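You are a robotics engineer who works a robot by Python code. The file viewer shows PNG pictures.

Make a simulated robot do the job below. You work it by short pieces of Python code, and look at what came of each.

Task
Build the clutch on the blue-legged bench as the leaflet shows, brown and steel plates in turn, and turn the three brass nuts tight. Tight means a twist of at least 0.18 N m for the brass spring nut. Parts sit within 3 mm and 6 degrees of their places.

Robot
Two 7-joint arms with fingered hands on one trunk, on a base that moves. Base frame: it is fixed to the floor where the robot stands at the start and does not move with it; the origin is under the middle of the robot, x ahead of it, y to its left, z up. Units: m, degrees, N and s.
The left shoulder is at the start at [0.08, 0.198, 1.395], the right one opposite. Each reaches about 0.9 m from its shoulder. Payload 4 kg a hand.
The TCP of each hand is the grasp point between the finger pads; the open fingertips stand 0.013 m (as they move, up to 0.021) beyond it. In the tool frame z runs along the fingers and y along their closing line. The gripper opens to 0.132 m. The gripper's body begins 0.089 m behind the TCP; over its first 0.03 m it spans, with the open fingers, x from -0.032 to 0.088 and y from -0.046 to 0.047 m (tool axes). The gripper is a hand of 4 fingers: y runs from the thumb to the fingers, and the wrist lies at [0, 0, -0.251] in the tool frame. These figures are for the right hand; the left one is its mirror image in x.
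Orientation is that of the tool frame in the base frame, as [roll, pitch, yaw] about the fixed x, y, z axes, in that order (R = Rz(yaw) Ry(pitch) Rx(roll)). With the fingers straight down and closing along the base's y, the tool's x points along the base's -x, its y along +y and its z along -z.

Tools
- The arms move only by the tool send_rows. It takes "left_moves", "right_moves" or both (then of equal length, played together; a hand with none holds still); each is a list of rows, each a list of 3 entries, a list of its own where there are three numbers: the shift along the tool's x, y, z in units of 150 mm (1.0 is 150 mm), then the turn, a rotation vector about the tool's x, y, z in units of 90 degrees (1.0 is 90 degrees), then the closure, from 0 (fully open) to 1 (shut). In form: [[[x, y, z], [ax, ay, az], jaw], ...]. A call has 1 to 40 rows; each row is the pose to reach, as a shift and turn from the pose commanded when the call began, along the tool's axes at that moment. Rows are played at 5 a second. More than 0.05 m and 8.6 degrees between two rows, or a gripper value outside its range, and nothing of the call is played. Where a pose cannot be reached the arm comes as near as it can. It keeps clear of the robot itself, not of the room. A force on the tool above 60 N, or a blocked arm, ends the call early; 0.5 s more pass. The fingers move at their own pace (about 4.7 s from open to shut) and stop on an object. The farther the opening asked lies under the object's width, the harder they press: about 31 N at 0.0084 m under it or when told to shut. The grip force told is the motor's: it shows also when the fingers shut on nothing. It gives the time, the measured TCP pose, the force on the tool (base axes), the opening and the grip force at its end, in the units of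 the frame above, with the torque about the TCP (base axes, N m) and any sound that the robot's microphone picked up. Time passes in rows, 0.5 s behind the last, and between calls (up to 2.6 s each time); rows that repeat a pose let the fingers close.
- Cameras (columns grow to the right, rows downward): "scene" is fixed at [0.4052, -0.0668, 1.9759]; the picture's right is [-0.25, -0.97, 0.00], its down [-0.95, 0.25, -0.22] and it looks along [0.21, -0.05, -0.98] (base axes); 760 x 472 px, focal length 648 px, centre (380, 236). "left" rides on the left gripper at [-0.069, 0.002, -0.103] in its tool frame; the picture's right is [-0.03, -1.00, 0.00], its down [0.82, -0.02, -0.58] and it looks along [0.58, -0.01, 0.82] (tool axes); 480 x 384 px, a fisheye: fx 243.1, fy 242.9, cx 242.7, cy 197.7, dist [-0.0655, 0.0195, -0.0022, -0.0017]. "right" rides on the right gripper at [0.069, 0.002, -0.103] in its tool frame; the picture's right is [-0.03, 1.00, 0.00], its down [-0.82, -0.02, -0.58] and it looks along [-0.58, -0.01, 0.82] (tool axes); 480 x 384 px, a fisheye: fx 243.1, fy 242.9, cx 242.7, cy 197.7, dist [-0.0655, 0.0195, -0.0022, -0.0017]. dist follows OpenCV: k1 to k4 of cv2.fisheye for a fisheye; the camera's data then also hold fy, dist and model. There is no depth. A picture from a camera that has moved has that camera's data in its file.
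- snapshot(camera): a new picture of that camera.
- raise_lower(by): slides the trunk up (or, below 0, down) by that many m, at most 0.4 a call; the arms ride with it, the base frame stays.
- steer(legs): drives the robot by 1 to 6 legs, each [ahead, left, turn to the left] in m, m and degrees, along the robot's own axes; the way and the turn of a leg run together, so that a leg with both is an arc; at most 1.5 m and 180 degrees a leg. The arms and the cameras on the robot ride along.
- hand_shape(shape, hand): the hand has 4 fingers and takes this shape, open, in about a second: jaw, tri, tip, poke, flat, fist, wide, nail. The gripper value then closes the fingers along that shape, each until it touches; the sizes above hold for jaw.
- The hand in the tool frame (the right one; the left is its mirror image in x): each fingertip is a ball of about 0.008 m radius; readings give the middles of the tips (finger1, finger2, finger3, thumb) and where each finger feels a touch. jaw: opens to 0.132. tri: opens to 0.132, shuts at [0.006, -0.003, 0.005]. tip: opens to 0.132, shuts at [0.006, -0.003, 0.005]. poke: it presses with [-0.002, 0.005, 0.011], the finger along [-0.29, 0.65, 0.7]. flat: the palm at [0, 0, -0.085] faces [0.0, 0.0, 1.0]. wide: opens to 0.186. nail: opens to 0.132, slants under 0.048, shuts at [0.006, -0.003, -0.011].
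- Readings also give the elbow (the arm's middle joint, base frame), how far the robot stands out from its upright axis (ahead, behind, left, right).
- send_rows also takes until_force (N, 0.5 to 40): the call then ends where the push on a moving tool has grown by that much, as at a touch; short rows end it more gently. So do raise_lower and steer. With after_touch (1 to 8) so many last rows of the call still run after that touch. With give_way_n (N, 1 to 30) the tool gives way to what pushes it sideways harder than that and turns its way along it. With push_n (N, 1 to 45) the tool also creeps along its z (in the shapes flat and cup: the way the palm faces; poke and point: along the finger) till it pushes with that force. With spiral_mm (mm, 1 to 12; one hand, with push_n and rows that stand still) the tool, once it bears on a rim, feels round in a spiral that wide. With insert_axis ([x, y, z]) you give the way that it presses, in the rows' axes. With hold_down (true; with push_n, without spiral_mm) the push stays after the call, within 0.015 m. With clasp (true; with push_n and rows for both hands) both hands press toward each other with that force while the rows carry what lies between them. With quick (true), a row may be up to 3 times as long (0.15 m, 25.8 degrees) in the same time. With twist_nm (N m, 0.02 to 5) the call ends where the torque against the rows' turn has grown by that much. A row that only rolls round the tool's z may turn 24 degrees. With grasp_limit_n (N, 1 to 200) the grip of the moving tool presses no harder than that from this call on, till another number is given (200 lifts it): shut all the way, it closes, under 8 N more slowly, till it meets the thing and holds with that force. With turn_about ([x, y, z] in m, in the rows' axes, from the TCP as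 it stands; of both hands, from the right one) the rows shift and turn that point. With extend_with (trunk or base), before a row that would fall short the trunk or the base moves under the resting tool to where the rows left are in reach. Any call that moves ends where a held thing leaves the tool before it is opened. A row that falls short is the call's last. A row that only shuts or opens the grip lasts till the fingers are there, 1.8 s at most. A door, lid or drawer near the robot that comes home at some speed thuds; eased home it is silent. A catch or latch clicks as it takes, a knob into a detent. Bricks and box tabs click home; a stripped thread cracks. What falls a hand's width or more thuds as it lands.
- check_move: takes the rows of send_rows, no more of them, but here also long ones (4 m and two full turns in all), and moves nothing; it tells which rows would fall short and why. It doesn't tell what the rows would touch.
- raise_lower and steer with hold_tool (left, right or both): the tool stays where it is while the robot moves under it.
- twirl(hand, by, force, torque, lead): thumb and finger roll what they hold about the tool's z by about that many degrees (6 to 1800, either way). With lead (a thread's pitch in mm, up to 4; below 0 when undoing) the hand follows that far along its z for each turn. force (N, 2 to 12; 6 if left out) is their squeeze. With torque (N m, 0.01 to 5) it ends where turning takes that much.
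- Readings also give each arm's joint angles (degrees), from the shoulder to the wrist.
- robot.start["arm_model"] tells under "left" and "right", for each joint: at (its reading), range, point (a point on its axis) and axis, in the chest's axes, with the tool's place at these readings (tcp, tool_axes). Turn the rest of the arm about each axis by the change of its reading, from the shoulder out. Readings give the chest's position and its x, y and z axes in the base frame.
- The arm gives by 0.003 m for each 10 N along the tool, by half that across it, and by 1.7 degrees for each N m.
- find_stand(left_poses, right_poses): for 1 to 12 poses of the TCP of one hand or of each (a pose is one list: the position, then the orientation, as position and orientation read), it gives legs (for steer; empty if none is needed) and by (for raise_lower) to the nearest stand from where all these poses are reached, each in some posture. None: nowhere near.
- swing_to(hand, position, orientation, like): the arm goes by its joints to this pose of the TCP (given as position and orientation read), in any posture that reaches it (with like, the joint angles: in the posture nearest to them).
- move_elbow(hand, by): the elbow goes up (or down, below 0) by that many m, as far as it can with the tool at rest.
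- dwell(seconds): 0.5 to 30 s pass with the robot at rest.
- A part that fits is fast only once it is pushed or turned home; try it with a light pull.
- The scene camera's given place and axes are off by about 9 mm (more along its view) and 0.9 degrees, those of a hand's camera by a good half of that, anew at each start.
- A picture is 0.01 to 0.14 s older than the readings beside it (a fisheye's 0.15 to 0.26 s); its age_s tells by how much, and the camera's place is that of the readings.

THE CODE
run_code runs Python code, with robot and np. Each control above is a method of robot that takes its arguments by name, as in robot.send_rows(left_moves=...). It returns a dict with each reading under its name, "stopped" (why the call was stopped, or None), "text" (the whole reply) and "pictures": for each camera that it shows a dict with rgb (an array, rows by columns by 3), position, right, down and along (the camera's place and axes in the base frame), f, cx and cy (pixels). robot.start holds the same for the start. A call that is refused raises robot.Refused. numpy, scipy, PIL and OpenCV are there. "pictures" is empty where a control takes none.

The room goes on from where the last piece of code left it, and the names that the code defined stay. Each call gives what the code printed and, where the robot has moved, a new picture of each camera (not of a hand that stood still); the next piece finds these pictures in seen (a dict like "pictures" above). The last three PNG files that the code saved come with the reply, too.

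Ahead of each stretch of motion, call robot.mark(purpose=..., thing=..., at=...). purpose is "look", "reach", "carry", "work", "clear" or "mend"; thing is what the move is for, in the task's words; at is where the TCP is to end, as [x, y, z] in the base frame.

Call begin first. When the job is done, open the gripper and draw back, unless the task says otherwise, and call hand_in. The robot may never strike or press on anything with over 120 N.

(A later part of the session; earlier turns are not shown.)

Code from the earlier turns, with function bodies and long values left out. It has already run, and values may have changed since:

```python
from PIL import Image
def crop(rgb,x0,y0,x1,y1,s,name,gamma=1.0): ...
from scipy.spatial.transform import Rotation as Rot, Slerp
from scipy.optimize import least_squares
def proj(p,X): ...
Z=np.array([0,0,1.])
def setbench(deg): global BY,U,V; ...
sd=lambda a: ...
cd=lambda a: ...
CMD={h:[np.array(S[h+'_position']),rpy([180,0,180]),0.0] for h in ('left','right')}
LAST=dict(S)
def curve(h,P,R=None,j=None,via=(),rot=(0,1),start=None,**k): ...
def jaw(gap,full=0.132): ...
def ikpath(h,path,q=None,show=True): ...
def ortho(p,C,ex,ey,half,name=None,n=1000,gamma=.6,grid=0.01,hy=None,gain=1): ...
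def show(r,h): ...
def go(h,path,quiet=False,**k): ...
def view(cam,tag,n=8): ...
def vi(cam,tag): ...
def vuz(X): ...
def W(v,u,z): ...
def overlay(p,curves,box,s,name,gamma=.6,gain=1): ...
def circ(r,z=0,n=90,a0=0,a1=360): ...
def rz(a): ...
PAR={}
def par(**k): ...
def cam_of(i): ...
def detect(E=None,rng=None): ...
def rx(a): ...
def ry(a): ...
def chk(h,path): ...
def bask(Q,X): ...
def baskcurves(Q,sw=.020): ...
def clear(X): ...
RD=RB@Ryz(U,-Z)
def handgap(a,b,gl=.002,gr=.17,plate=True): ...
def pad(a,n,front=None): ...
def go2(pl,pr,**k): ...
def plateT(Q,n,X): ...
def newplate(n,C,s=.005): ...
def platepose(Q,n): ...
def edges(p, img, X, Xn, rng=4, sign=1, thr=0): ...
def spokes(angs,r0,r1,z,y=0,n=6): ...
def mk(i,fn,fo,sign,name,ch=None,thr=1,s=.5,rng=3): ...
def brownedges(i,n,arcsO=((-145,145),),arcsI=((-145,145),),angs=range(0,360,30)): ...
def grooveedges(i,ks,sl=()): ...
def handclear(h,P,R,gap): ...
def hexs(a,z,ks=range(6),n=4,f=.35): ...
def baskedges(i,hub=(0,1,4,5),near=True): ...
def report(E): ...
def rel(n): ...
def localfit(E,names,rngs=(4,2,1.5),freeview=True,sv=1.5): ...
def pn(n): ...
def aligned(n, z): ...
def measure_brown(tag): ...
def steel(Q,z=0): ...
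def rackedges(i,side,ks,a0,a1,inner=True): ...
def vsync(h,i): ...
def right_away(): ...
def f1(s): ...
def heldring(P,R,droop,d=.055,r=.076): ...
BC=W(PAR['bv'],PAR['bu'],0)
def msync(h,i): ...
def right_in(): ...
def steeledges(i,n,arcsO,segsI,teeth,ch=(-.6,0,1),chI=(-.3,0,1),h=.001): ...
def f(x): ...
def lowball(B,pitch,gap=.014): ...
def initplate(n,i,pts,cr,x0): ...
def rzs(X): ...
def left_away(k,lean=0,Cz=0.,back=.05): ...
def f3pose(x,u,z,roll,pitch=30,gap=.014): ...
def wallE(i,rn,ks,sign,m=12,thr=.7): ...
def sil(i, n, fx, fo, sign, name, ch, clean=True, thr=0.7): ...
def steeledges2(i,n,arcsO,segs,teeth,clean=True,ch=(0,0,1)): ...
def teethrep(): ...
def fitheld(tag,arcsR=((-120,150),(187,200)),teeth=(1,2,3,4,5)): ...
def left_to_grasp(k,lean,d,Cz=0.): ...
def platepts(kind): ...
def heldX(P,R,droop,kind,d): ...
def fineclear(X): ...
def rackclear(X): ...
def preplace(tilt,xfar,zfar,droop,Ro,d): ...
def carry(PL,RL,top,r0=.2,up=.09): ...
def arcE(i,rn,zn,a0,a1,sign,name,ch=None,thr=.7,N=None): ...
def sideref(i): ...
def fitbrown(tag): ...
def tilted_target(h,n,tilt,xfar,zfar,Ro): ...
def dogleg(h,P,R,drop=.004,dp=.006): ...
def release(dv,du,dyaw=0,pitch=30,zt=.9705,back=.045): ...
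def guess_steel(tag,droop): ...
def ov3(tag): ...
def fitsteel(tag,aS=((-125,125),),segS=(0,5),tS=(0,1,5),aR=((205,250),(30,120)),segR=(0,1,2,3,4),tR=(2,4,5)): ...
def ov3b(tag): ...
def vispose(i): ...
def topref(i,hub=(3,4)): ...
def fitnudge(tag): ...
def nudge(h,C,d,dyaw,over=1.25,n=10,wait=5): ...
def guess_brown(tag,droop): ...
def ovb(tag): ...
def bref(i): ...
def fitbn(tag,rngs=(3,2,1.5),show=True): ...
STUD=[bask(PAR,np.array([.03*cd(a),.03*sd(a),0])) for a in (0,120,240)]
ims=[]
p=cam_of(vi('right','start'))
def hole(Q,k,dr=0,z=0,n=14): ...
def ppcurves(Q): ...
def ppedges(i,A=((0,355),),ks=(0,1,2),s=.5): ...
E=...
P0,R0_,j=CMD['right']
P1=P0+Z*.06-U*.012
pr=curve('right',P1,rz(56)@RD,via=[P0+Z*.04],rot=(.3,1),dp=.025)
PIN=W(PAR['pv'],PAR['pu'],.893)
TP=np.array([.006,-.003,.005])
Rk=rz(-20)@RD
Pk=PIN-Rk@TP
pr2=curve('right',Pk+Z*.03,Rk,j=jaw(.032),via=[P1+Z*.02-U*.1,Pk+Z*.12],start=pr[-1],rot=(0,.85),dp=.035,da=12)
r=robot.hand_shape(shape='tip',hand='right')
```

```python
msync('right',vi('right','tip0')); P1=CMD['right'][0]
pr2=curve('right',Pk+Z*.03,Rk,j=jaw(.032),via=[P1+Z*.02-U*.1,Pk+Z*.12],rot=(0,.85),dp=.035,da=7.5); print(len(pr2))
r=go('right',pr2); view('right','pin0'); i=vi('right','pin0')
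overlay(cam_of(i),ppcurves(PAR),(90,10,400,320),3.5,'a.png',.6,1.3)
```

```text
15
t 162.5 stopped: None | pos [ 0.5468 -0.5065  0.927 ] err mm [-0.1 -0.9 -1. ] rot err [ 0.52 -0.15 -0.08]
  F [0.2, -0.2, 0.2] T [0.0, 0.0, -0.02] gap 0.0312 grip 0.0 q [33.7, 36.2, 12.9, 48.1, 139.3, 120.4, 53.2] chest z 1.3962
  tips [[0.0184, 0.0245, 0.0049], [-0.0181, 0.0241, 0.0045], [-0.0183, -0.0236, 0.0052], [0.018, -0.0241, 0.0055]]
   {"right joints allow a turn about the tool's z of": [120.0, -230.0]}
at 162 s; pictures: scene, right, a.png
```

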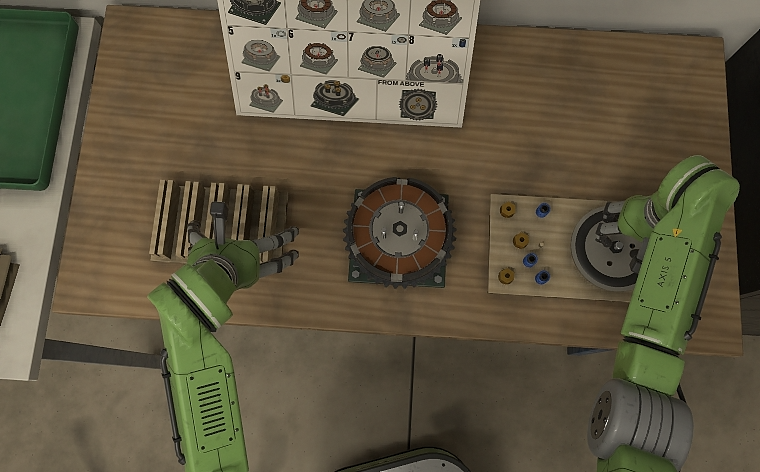

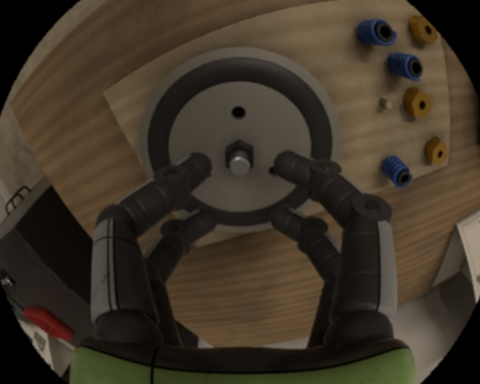

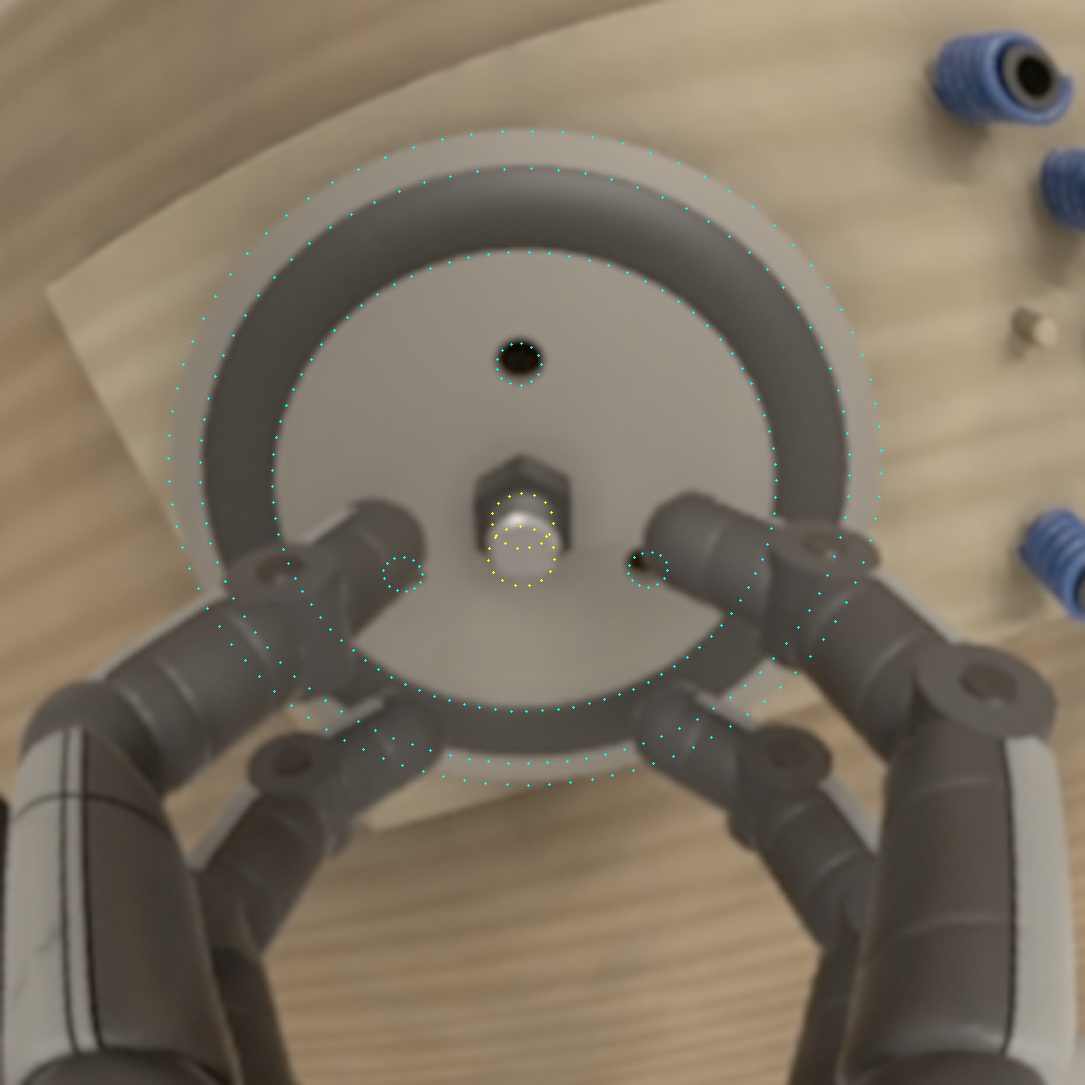

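```python
i=vi('right','pin0')
E=ppedges(i,((30,210),(285,315)),(1,))
localfit(E,['Ph'],(3,2,1.5)); print(PAR['Ph'])
overlay(cam_of(i),ppcurves(PAR),(200,90,290,190),10,'a.png',.6,1.3)
vsync('right',i); TP=np.array([.018,0,.005]); PIN=W(PAR['pv'],PAR['pu'],.893); Rk=rz(-20+PAR['pyaw']-40.18)@RD; Pk=PIN-Rk@TP
print(vuz(Pk-CMD['right'][0]))
P0=CMD['right'][0]; pr=curve('right',Pk,Rk,j=jaw(.024),via=[np.r_[Pk[:2],P0[2]-.005]],dp=.012)
robot.mark(purpose='reach',thing='pressure plate',at=[float(x) for x in Pk])
r=go('right',pr,until_force=5); view('right','pin1'); i=vi('right','pin1')
localfit(ppedges(i,((35,205),(290,310)),(1,)),[],(4,2,1.5)); P,R=vispose(i); print('pin in tool',R.T@(PIN-P))
overlay(cam_of(i),ppcurves(PAR),(160,50,330,220),6,'b.png',.6,1.3)
```

```text
Pa 27 / 27 med 0.31 mad 0.31;  Pa 6 / 6 med -0.1 mad 0.1;  Pb 27 / 27 med -0.19 mad 0.19;  Pb 6 / 6 med 0.15 mad 0.15;  h1 14 / 14 med -0.1 mad 0.2;
  view d [array([-0.2,  1.2, -1.1, -0.7,  0.5, -0.2])]
0.004273679839651371
[ 0.0107 -0.0065 -0.0297]
t 165.1 stopped: None | pos [ 0.5537 -0.5154  0.8977] err mm [-0.8  0.  -0.3] rot err [0.04 0.22 0.15]
  F [-0.3, -0.4, 0.7] T [0.0, -0.01, 0.02] gap 0.0244 grip 0.0 q [33.8, 42.2, 6.1, 41.9, 144.5, 109.8, 58.7] chest z 1.3962
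  tips [[0.0176, 0.019, 0.0046], [-0.0175, 0.0201, 0.0052], [-0.0181, -0.0201, 0.0049], [0.0179, -0.02, 0.0057]]
   {"right joints allow a turn about the tool's z of": [110.0, -240.0]}
  Pa 26 / 26 med 0.4 mad 0.4;  Pa 4 / 4 med -0.06 mad 0.06;  Pb 26 / 26 med -0.2 mad 0.2;  Pb 4 / 4 med 0.04 mad 0.05;  h1 14 / 14 med -0.2 mad 0.45;
  view d [array([-1.6,  0.3, -0.5, -0.2, -0.3, -0.1])]
pin in tool [ 0.0165 -0.0002  0.0051]
at 165 s; pictures: scene, right, a.png, b.png
```

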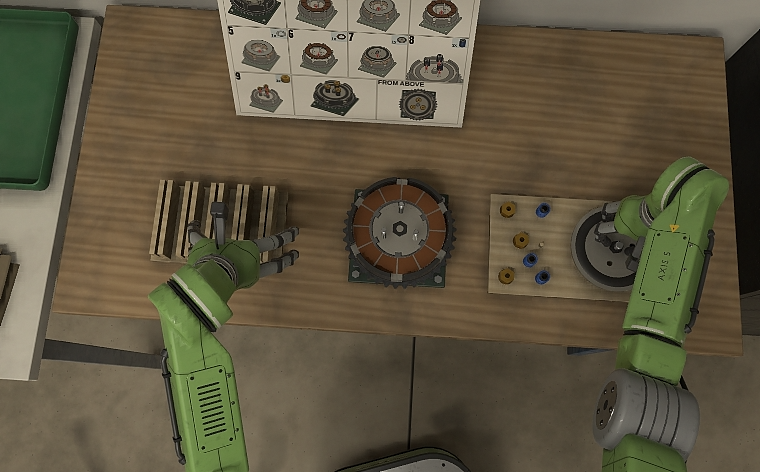

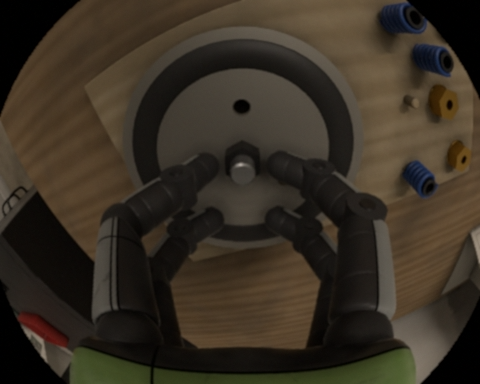

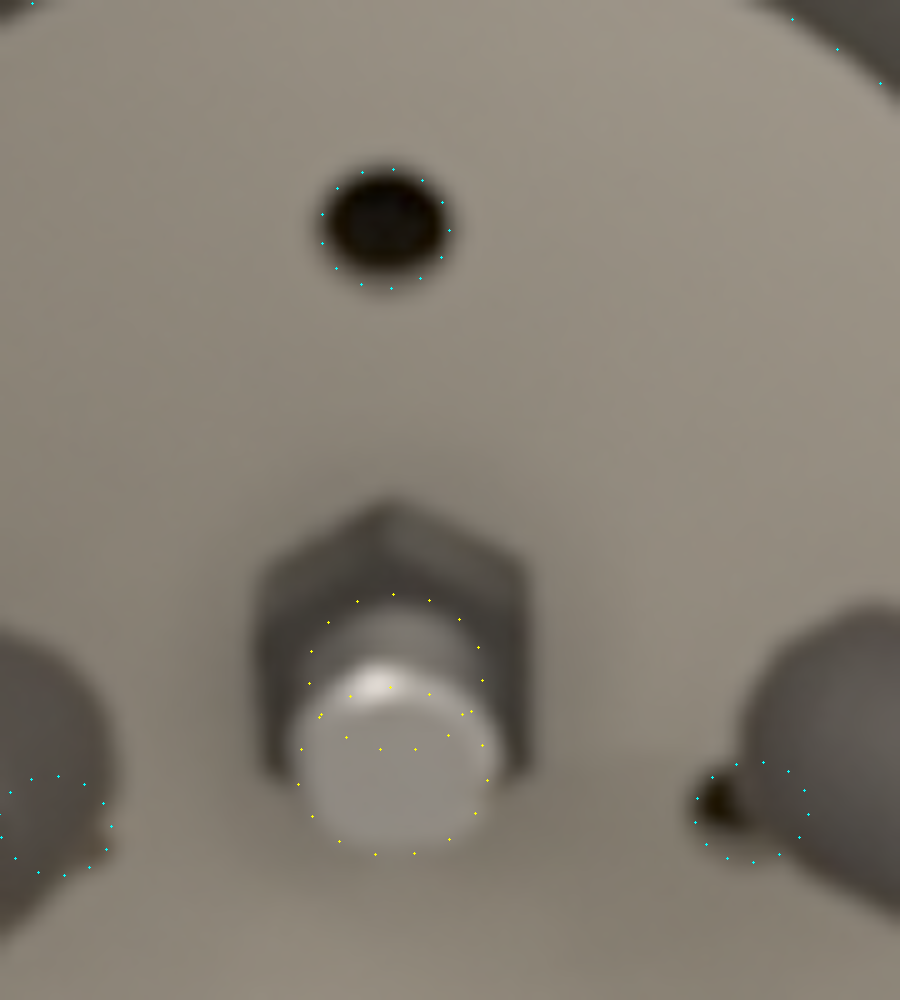

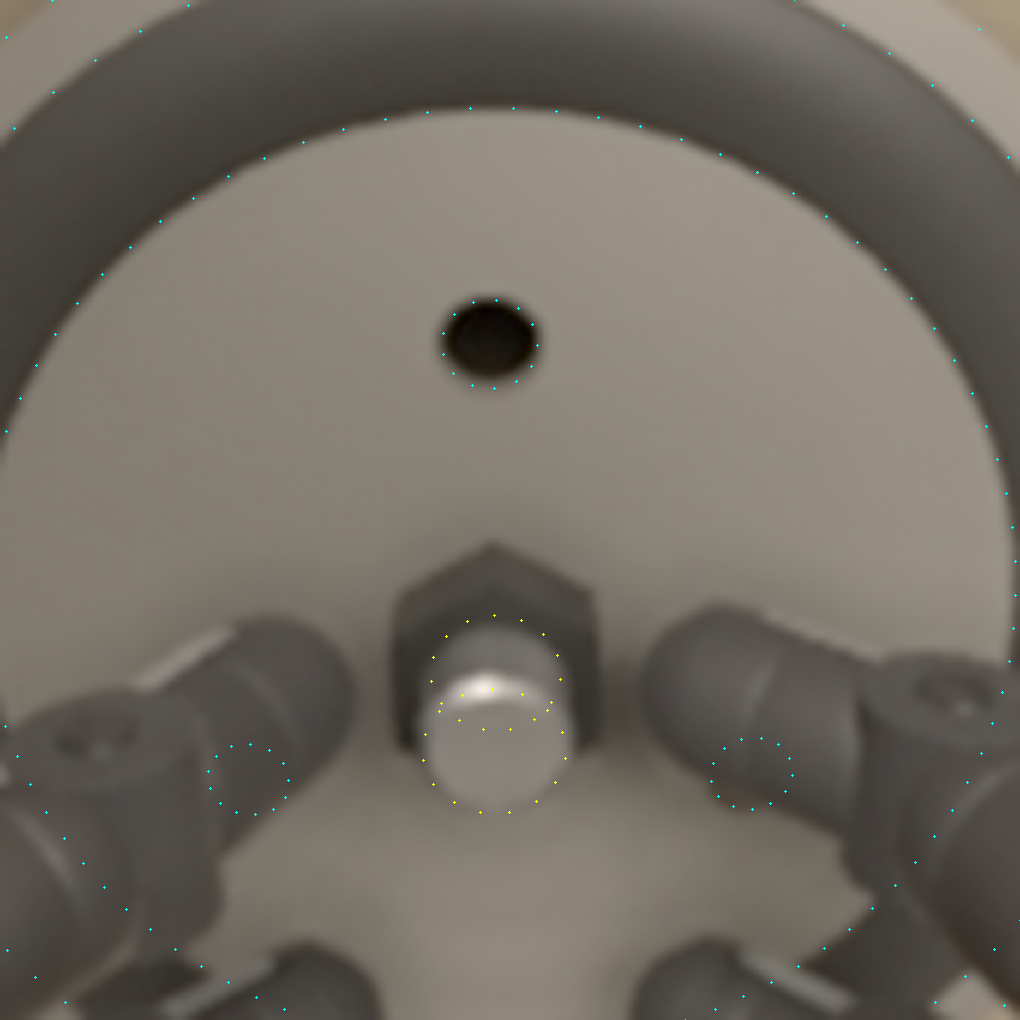

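```python
vsync('right',vi('right','pin1')); P0,R0_,_=CMD['right']; Pg=P0-R0_[:,0]*.0013
robot.mark(purpose='reach',thing='pressure plate',at=[float(x) for x in Pg])
r=go('right',[(Pg,R0_,jaw(.02)),(Pg,R0_,1.),(Pg,R0_,1.)],grasp_limit_n=24)
view('right','pin2'); i=vi('right','pin2')
localfit(ppedges(i,((35,205),),(1,)),[],(4,2,1.5)); P,R=vispose(i); print('pin in tool',R.T@(PIN-P))
overlay(cam_of(i),ppcurves(PAR),(160,50,330,240),5.5,'b.png',.6,1.3)
```

```text
t 167.2 stopped: None | pos [ 0.5554 -0.5145  0.8979] err mm [ 0.9  0.6 -0.1] rot err [ 0.21 -0.01  0.06]
  F [0.7, 0.4, 1.8] T [-0.02, 0.03, 0.02] gap 0.0064 grip 8.3 q [33.8, 42.9, 5.7, 41.3, 144.7, 109.5, 58.9] chest z 1.3963
  tips [[0.0178, 0.0118, 0.0037], [-0.0181, 0.0071, 0.0053], [-0.0186, -0.0035, 0.0053], [0.0188, -0.0128, 0.0047]]
   {'left_mean force': [-0.32, 0.06, -0.04], 'right_mean force': [0.0, -0.13, 1.37], 'right_touch': [[0.0176, 0.0084, 0.0091], None, None, [0.0184, -0.0072, 0.0067]], "right joints allow a turn about the tool's z of": [110.0, -240.0]}
  Pa 26 / 26 med 0.4 mad 0.4;  Pb 26 / 26 med -0.22 mad 0.22;  h1 14 / 14 med -0.2 mad 0.35;
  view d [array([-0.4,  0.1,  0. , -0.4,  0.2, -0.2])]
pin in tool [ 0.0181 -0.0001  0.0058]
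at 167 s; pictures: scene, right, b.png
```

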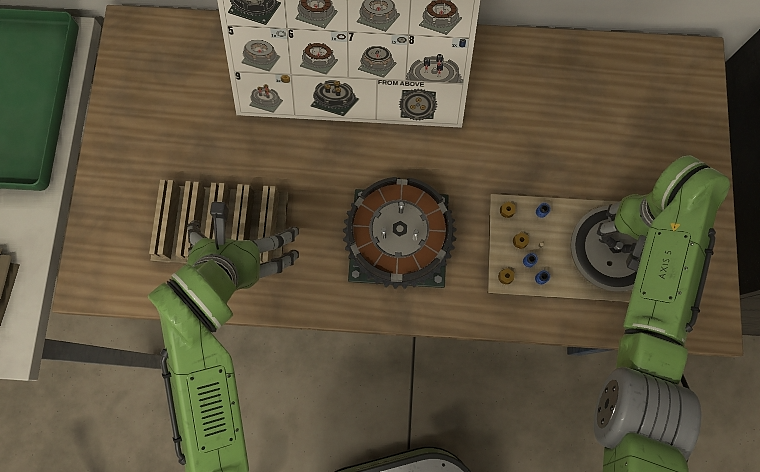

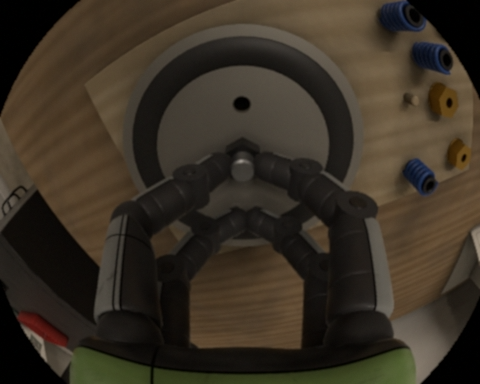

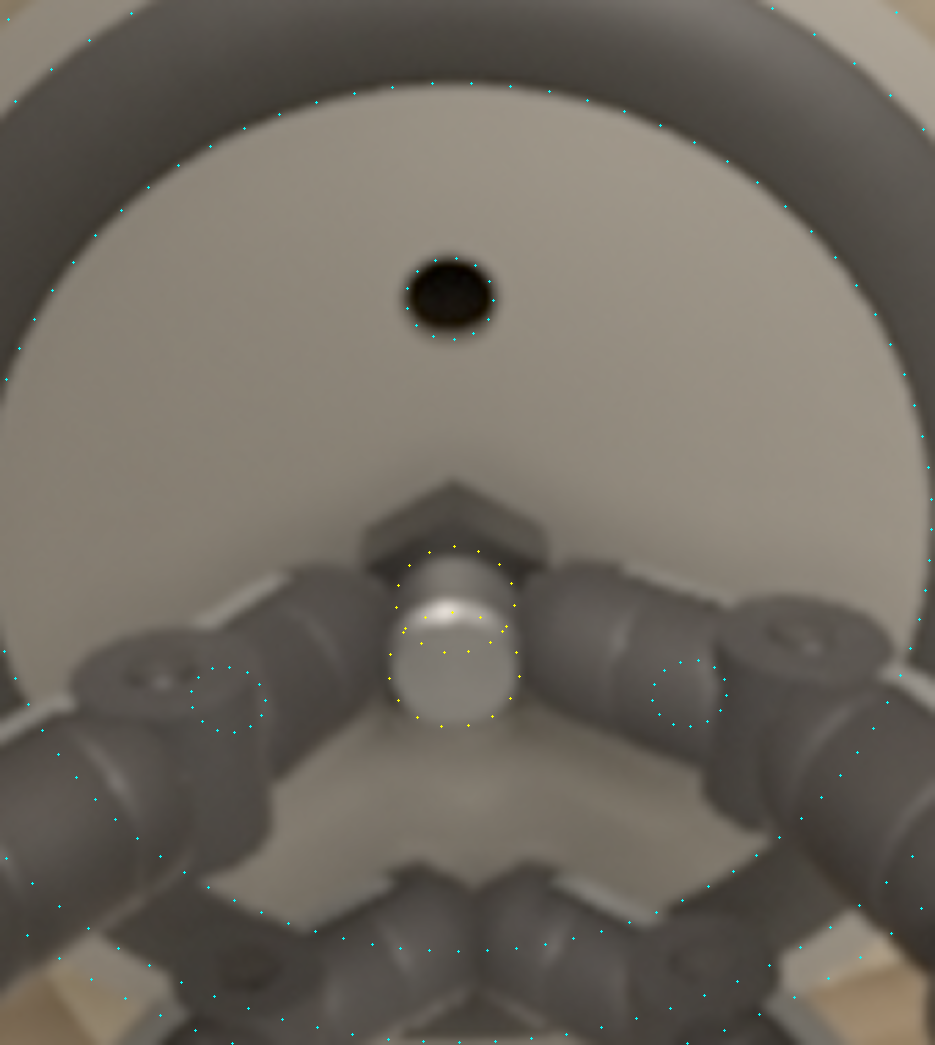

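```python
vsync('right',vi('right','pin2')); P0,R0_,_=CMD['right']
robot.mark(purpose='carry',thing='pressure plate',at=[float(x) for x in BC+Z*.947-(rz(-60)@RD)@np.array([.018,0,0])])
pr=[(P0+Z*z,R0_,1.) for z in (.004,.012,.02)]
r=go('right',pr)
def carryguess(n,i0,i1):
    Pa,Ra=vispose(i0); Pb,Rb=vispose(i1); C,Rp=platepose(PAR,n); C=Pb+Rb@Ra.T@(C-Pa); Rp=Rb@Ra.T@Rp; e=Rot.from_matrix(rz(-BY)@Rp).as_euler('xyz',degrees=True); c=vuz(C)
    PAR.update({n+'v':c[0],n+'u':c[1],n+'z':c[2],n+'r':e[0],n+'p':e[1],n+'yaw':e[2]})
def inhand(n,i):
    P,R=vispose(i); C,Rp=platepose(PAR,n); print('in tool',R.T@(C-P),'normal',R.T@Rp[:,2],'hole dir',np.degrees(np.arctan2(*(R.T@Rp@np.array([cd(120),sd(120),0]))[1::-1])).round(2))
inhand('p',vi('right','pin2'))
view('right','pin3'); i=vi('right','pin3'); carryguess('p',vi('right','pin2'),i)
for k,s_ in zip(pn('p'),[.003]*3+[3]*3): par(**{k:(PAR[k],s_)})
PAR.update(Pa=.0525,Pb=.0685)
localfit(ppedges(i,((35,205),(268,280),(322,335)),(1,)),pn('p'),(4,2,1.5),freeview=False); inhand('p',i)
overlay(cam_of(i),ppcurves(PAR),(110,10,380,260),4,'b.png',.6,1.3)
```

```text
t 168.3 stopped: None | pos [ 0.5561 -0.5149  0.9166] err mm [ 1.4  0.5 -2.2] rot err [-0.02 -0.17  0.05]
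  F [-0.2, 0.5, -2.2] T [-0.07, -0.05, 0.0] gap 0.0049 grip 16.7 q [33.8, 41.0, 9.0, 43.7, 142.0, 114.7, 56.2] chest z 1.396
  tips [[0.0178, 0.0118, 0.0037], [-0.0171, 0.0055, 0.0052], [-0.0186, -0.0035, 0.0053], [0.0181, -0.0119, 0.0052]]
   {'right_touch': [[0.0178, 0.0064, 0.0053], None, None, [0.0185, -0.007, 0.005]], "right joints allow a turn about the tool's z of": [110.0, -230.0]}
in tool [ 0.018  -0.      0.0207] normal [ 0.0078 -0.0014 -1.    ] hole dir 0.11
  Pa 26 / 26 med 0.69 mad 0.69;  Pa 3 / 3 med -0.14 mad 0.14;  Pa 3 / 3 med -0.01 mad 0.11;  Pb 26 / 26 med -0.23 mad 0.23;  Pb 2 / 3 med 0.18 mad 0.5;  Pb 0 / 3;  h1 14 / 14 med -0.51 mad 0.76;
  view d []
in tool [0.018  0.0002 0.0216] normal [-0.0173  0.0255 -0.9995] hole dir 0.83
at 168 s; pictures: scene, right, b.png
```

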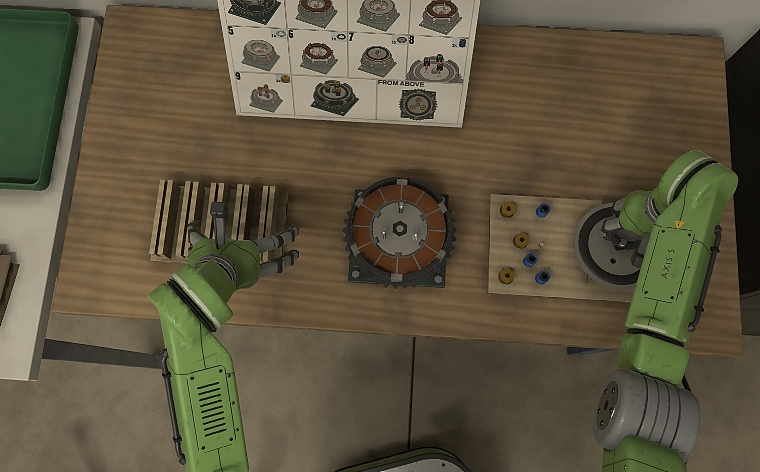

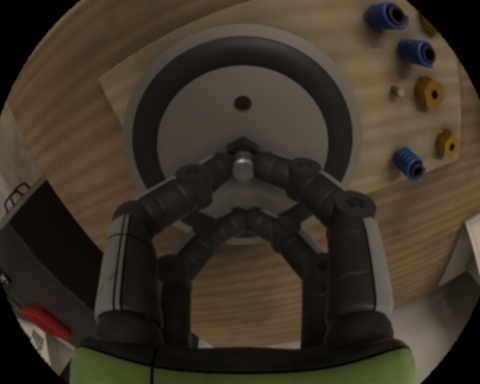

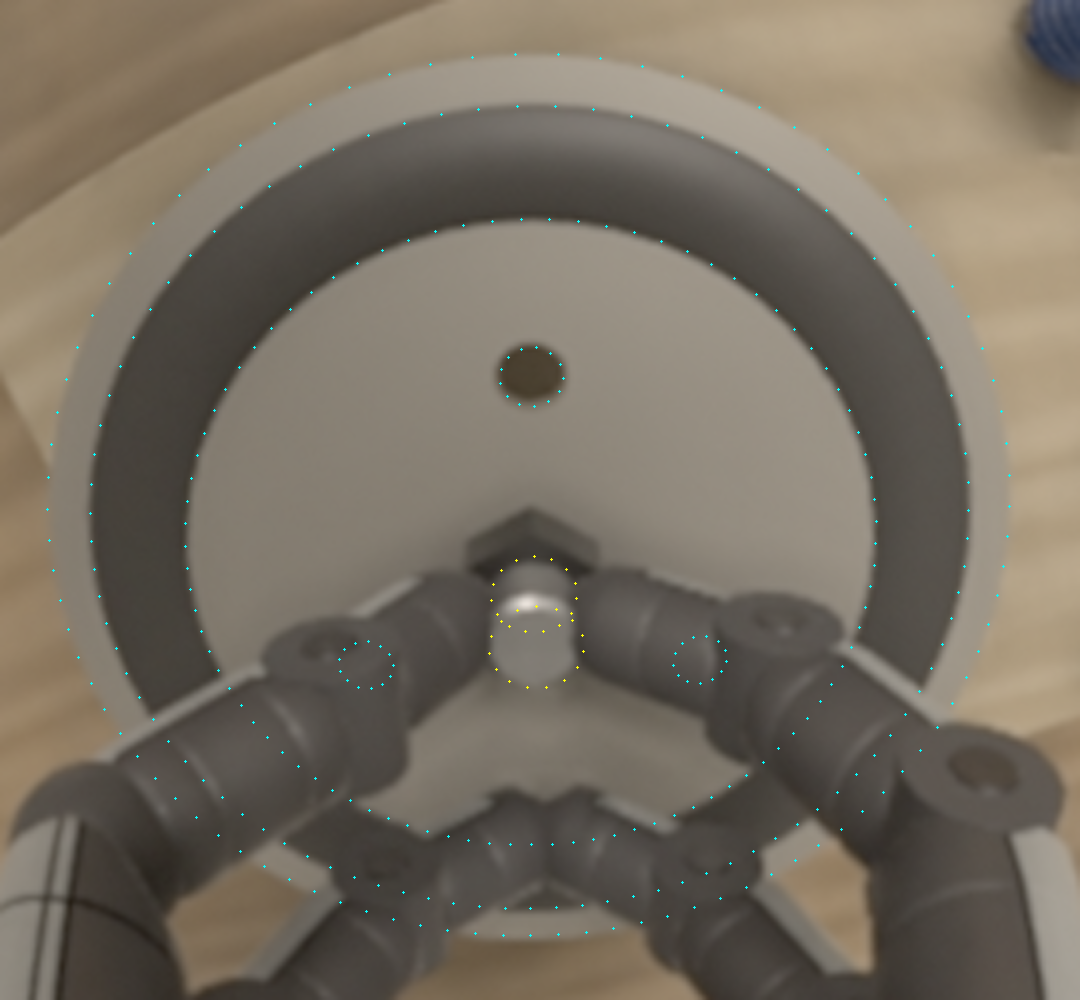

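```python
def ppheld(i,ks=(1,)):
    E=ppedges(i,((35,205),),ks)
    for rn,sg,a0,a1,ch in (('Pa',-1,262,278,None),('Pa',-1,322,338,None),('Pb',1,292,308,None)):
        E.append(mk(i,lambda Q,rn=rn,a0=a0,a1=a1:plateT(Q,'p',circ(Q[rn],0,5,a0,a1)),lambda Q,rn=rn,a0=a0,a1=a1:plateT(Q,'p',circ(Q[rn]+.001,0,5,a0,a1)),sg,rn,ch))
    return E
PAR.update(Pa=.0528,Pb=.0684); par(Ph=(.0046,.001)); i=vi('right','pin3')
localfit(ppheld(i),pn('p')+['Ph'],(3,2,1.5),freeview=False); inhand('p',i); print(PAR['Ph'])
def place_target(h,n,Ct,yaw,frac=1.):
    C,Rp=platepose(PAR,n); Rt=rz(BY+yaw)@ry(PAR[n+'p']*(1-frac))@rx(PAR[n+'r']*(1-frac)); D=Rt@Rp.T; P,R,_=CMD[h]; return Ct+D@(P-C),D@R
vsync('right',i); P,R=place_target('right','p',BC+Z*.984,PAR['byaw'],.6); P0=CMD['right'][0]
pr=curve('right',P,R,via=[P0+Z*.11,P+Z*.06-U*.12,P+Z*.045],rot=(.05,.9),dp=.028,da=5); print(len(pr)); chk('right',pr); ikpath('right',pr)
print([handgap(CMD['left'],b,.132,.01,False) for b in pr[-5:]])
print([clear(b[0]+(circ(.076,0)+[.018,0,.028])@b[1].T) for b in pr])
```

```text
Pa 12 / 26 med 0.48 mad 0.48;  Pb 26 / 26 med -0.23 mad 0.38;  h1 14 / 14 med -0.04 mad 0.2;  Pa 5 / 5 med 0.71 mad 0.71;  Pa 4 / 5 med 0.12 mad 0.12;  Pb 4 / 5 med -0.48 mad 0.48;
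  view d []
in tool [0.0184 0.0013 0.0214] normal [-0.0067  0.0634 -0.998 ] hole dir -1.36
0.004504027520291404
18
every row is in reach
17 [ -3.  42.  10.  56. 130. 134. 123.] 0.0 elbow [ 0.3475 -0.1831  1.1969] wrist [ 0.6484 -0.167   1.2565]
[169, 142, 114, 100, 97]
[('basket', 210), ('basket', 205), ('basket', 189), ('basket', 169), ('basket', 148), ('basket', 127), ('basket', 107), ('basket', 89), ('basket', 77), ('basket', 72), ('studs', 55), ('studs', 44), ('studs', 42), ('studs', 40), ('studs', 36), ('studs', 38), ('basket', 41), ('basket', 35)]
at 168 s; pictures: scene
```

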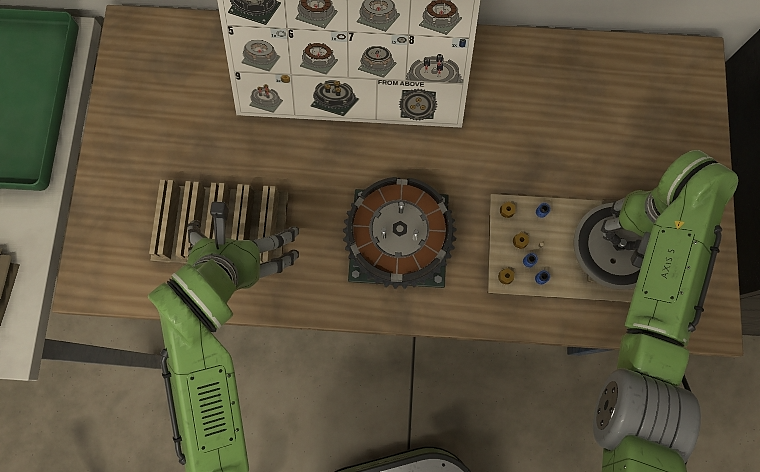

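```python
a=cam_of(vi('right','pin2'))['rgb'].astype(float); b=cam_of(vi('right','pin3'))['rgb'].astype(float)
d=np.clip(128+4*(b-a*b[60:90,200:280].mean()/a[60:90,200:280].mean()),0,255).astype(np.uint8); crop(d,110,10,380,260,4,'a.png',1)
def fitpp(i,E,names,rngs=(3,2,2),pinch=(.018,0,.0058)):
    P,R=vispose(i)
    for rg in rngs:
        detect(E,rg); x0=np.array([PAR[k] for k in names])
        def f(x):
            PAR.update(zip(names,x)); q=R.T@(plateT(PAR,'p',np.array([0,0,.015]))-P)
            return np.concatenate([(q-pinch)/[.0005,.0003,.001]]+[((proj(cam_of(g['i']),g['fn'](PAR))-g['uv'])*g['n']).sum(1)[g['ok']]/g['s'] for g in E])
        r=least_squares(f,x0,x_scale='jac',loss='cauchy',f_scale=2); f(r.x)
    report(E); inhand('p',i)
i2=vi('right','pin2'); PAR.update(pv=.6703,pu=-.3115,pz=.8781,pyaw=40.05,pp=0,pr=0,Pa=.0525,Pb=.0685)
fitpp(i2,ppheld(i2),['pv','pu','pz','pyaw','Pa','Pb','Ph']); print(PAR['Pa'],PAR['Pb'],PAR['Ph'])
fitpp(i2,ppheld(i2),pn('p'))
i=vi('right','pin3'); carryguess('p',i2,i); fitpp(i,ppheld(i),pn('p')+['Ph']); print(PAR['Ph'],PAR['pp'],PAR['pr'],PAR['pyaw'])
overlay(cam_of(i),ppcurves(PAR),(110,10,380,260),4,'b.png',.6,1.3)
```

```text
Pa 26 / 26 med 0.05 mad 0.09;  Pb 26 / 26 med 0.02 mad 0.1;  h1 14 / 14 med -0.05 mad 0.21;  Pa 5 / 5 med -0.58 mad 0.58;  Pa 4 / 5 med 0.16 mad 0.21;  Pb 5 / 5 med 0.23 mad 0.23;
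in tool [ 0.0185 -0.0001  0.0194] normal [ 0.0043 -0.0033 -1.    ] hole dir 0.39
0.051608681797002204 0.06809764616557788 0.004246945776839265
  Pa 26 / 26 med 0.0 mad 0.1;  Pb 26 / 26 med 0.0 mad 0.1;  h1 14 / 14 med -0.04 mad 0.3;  Pa 5 / 5 med -0.19 mad 0.19;  Pa 4 / 5 med 0.07 mad 0.17;  Pb 5 / 5 med 0.31 mad 0.31;
in tool [0.0185 0.     0.0194] normal [ 0.0071  0.0039 -1.    ] hole dir 0.15
  Pa 26 / 26 med 0.02 mad 0.08;  Pb 26 / 26 med 0.01 mad 0.08;  h1 14 / 14 med -0.1 mad 0.19;  Pa 5 / 5 med -0.31 mad 0.31;  Pa 4 / 5 med 0.0 mad 0.0;  Pb 5 / 5 med 0.2 mad 0.4;
in tool [0.0186 0.0001 0.0202] normal [-0.0026  0.0214 -0.9998] hole dir 0.87
0.004450783974774596 1.3511085585078524 -0.4347039529901385 39.24887786820453
at 168 s; pictures: a.png, b.png
```

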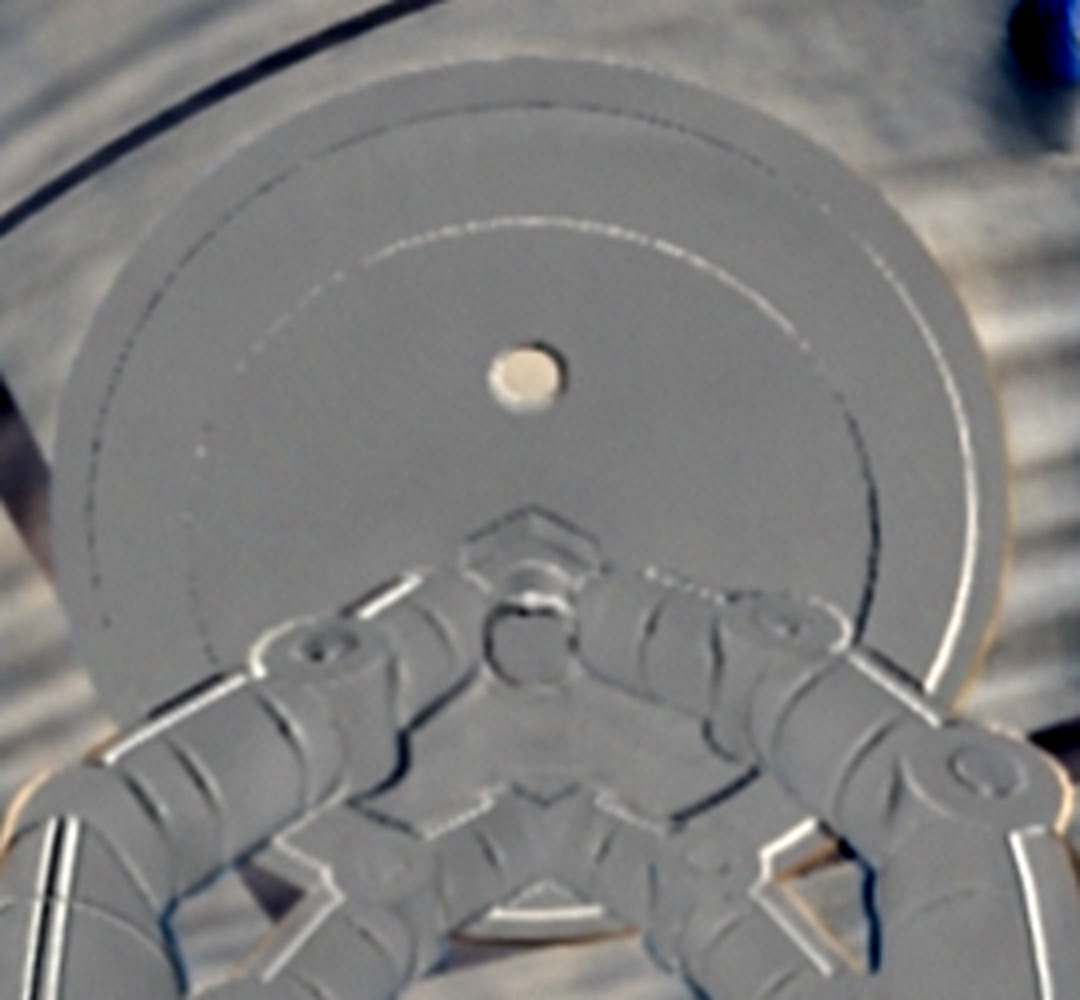

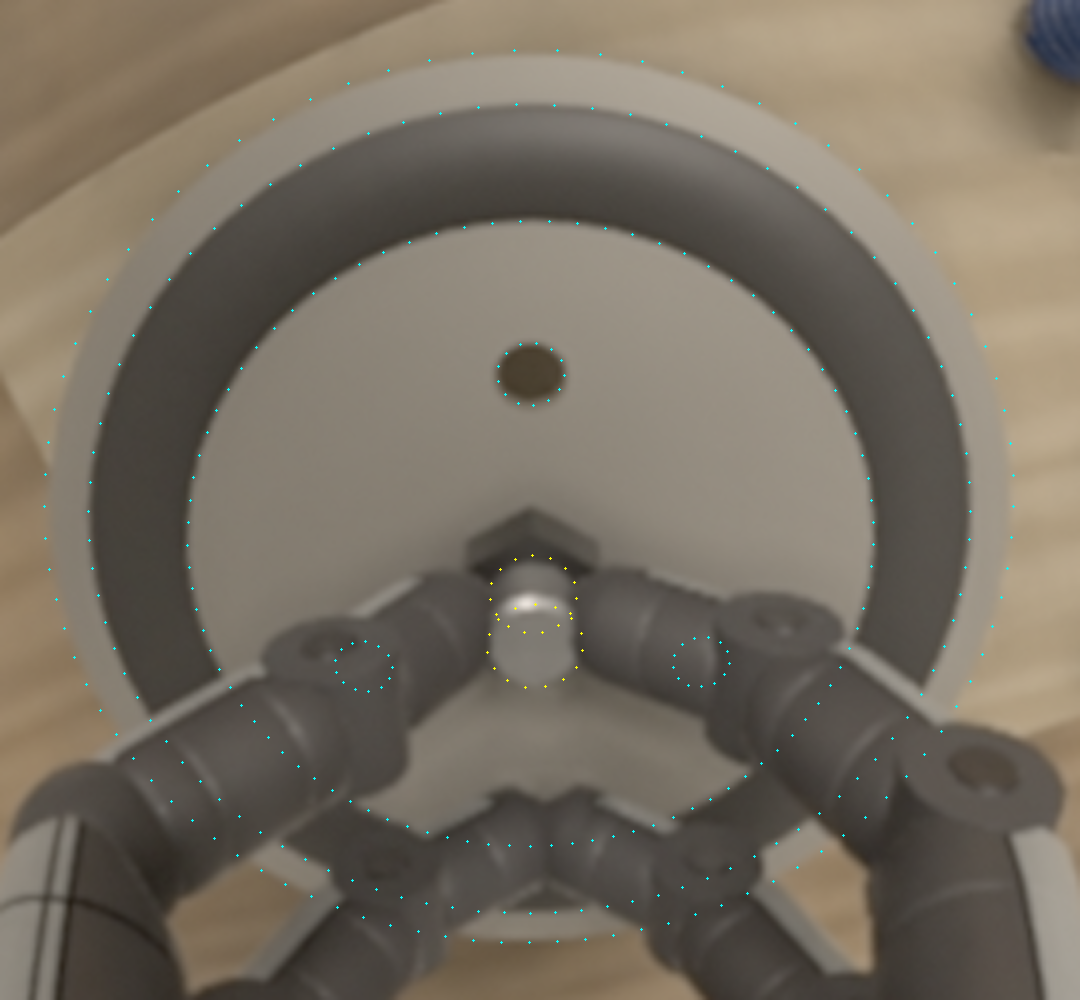

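```python
P,R=place_target('right','p',BC+Z*.982,PAR['byaw'],1.); P0=CMD['right'][0]
pr=curve('right',P,R,via=[P0+Z*.11,P+Z*.06-U*.12,P+Z*.045],rot=(.05,.9),dp=.028,da=5)
robot.mark(purpose='carry',thing='pressure plate',at=[float(x) for x in P-Z*.055])
r=go('right',pr)
i0=vi('right','pin3'); view('right','pin4'); view('left','pin4'); view('scene','pin4'); i=vi('right','pin4'); carryguess('p',i0,i)
fitpp(i,ppheld(i),pn('p')); rel('p')
def studcurves(z=.968,r=.004): return np.vstack([s+circ(r,z,12) for s in STUD])
overlay(cam_of(i),ppcurves(PAR)+[studcurves()],(110,10,380,260),4,'a.png',.6,1.3)
overlay(cam_of(i),[studcurves(),ppcurves(PAR)[0]],(222,84,262,124),20,'b.png',.5,2)
overlay(cam_of(vi('left','pin4')),ppcurves(PAR)+[studcurves()]+baskcurves(PAR)[:1],(340,50,480,230),6,'c.png',.6,1.3)
```

```text
t 172.9 stopped: None | pos [ 0.6594 -0.1663  1.002 ] err mm [-0.6 -0.4 -0.3] rot err [0.14 0.06 0.05]
  F [0.1, -0.7, -2.7] T [-0.03, 0.0, 0.03] gap 0.0043 grip 24.4 q [-3.1, 43.7, 7.1, 57.2, 129.5, 135.4, 119.6] chest z 1.3957
  tips [[0.0176, 0.0115, 0.004], [-0.0171, 0.0055, 0.0052], [-0.0187, -0.0037, 0.0049], [0.0178, -0.0107, 0.0049]]
   {'right_touch': [[0.018, 0.0071, 0.0056], None, None, [0.0182, -0.0064, 0.0058]], "right joints allow a turn about the tool's z of": [50.0, -300.0]}
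  Pa 26 / 26 med -0.0 mad 0.09;  Pb 26 / 26 med 0.0 mad 0.1;  h1 14 / 14 med -0.09 mad 0.22;  Pa 5 / 5 med -0.02 mad 0.22;  Pa 5 / 5 med -0.14 mad 0.24;  Pb 5 / 5 med 0.06 mad 0.23;
in tool [ 0.0185 -0.0002  0.0202] normal [-0.0086  0.0355 -0.9993] hole dir 0.05
plate-basket mm -0.78 -0.11 z 0.9809 yaw 0.73 pitch 0.94 roll 0.04
at 173 s; pictures: scene, right, a.png, b.png, c.png
```

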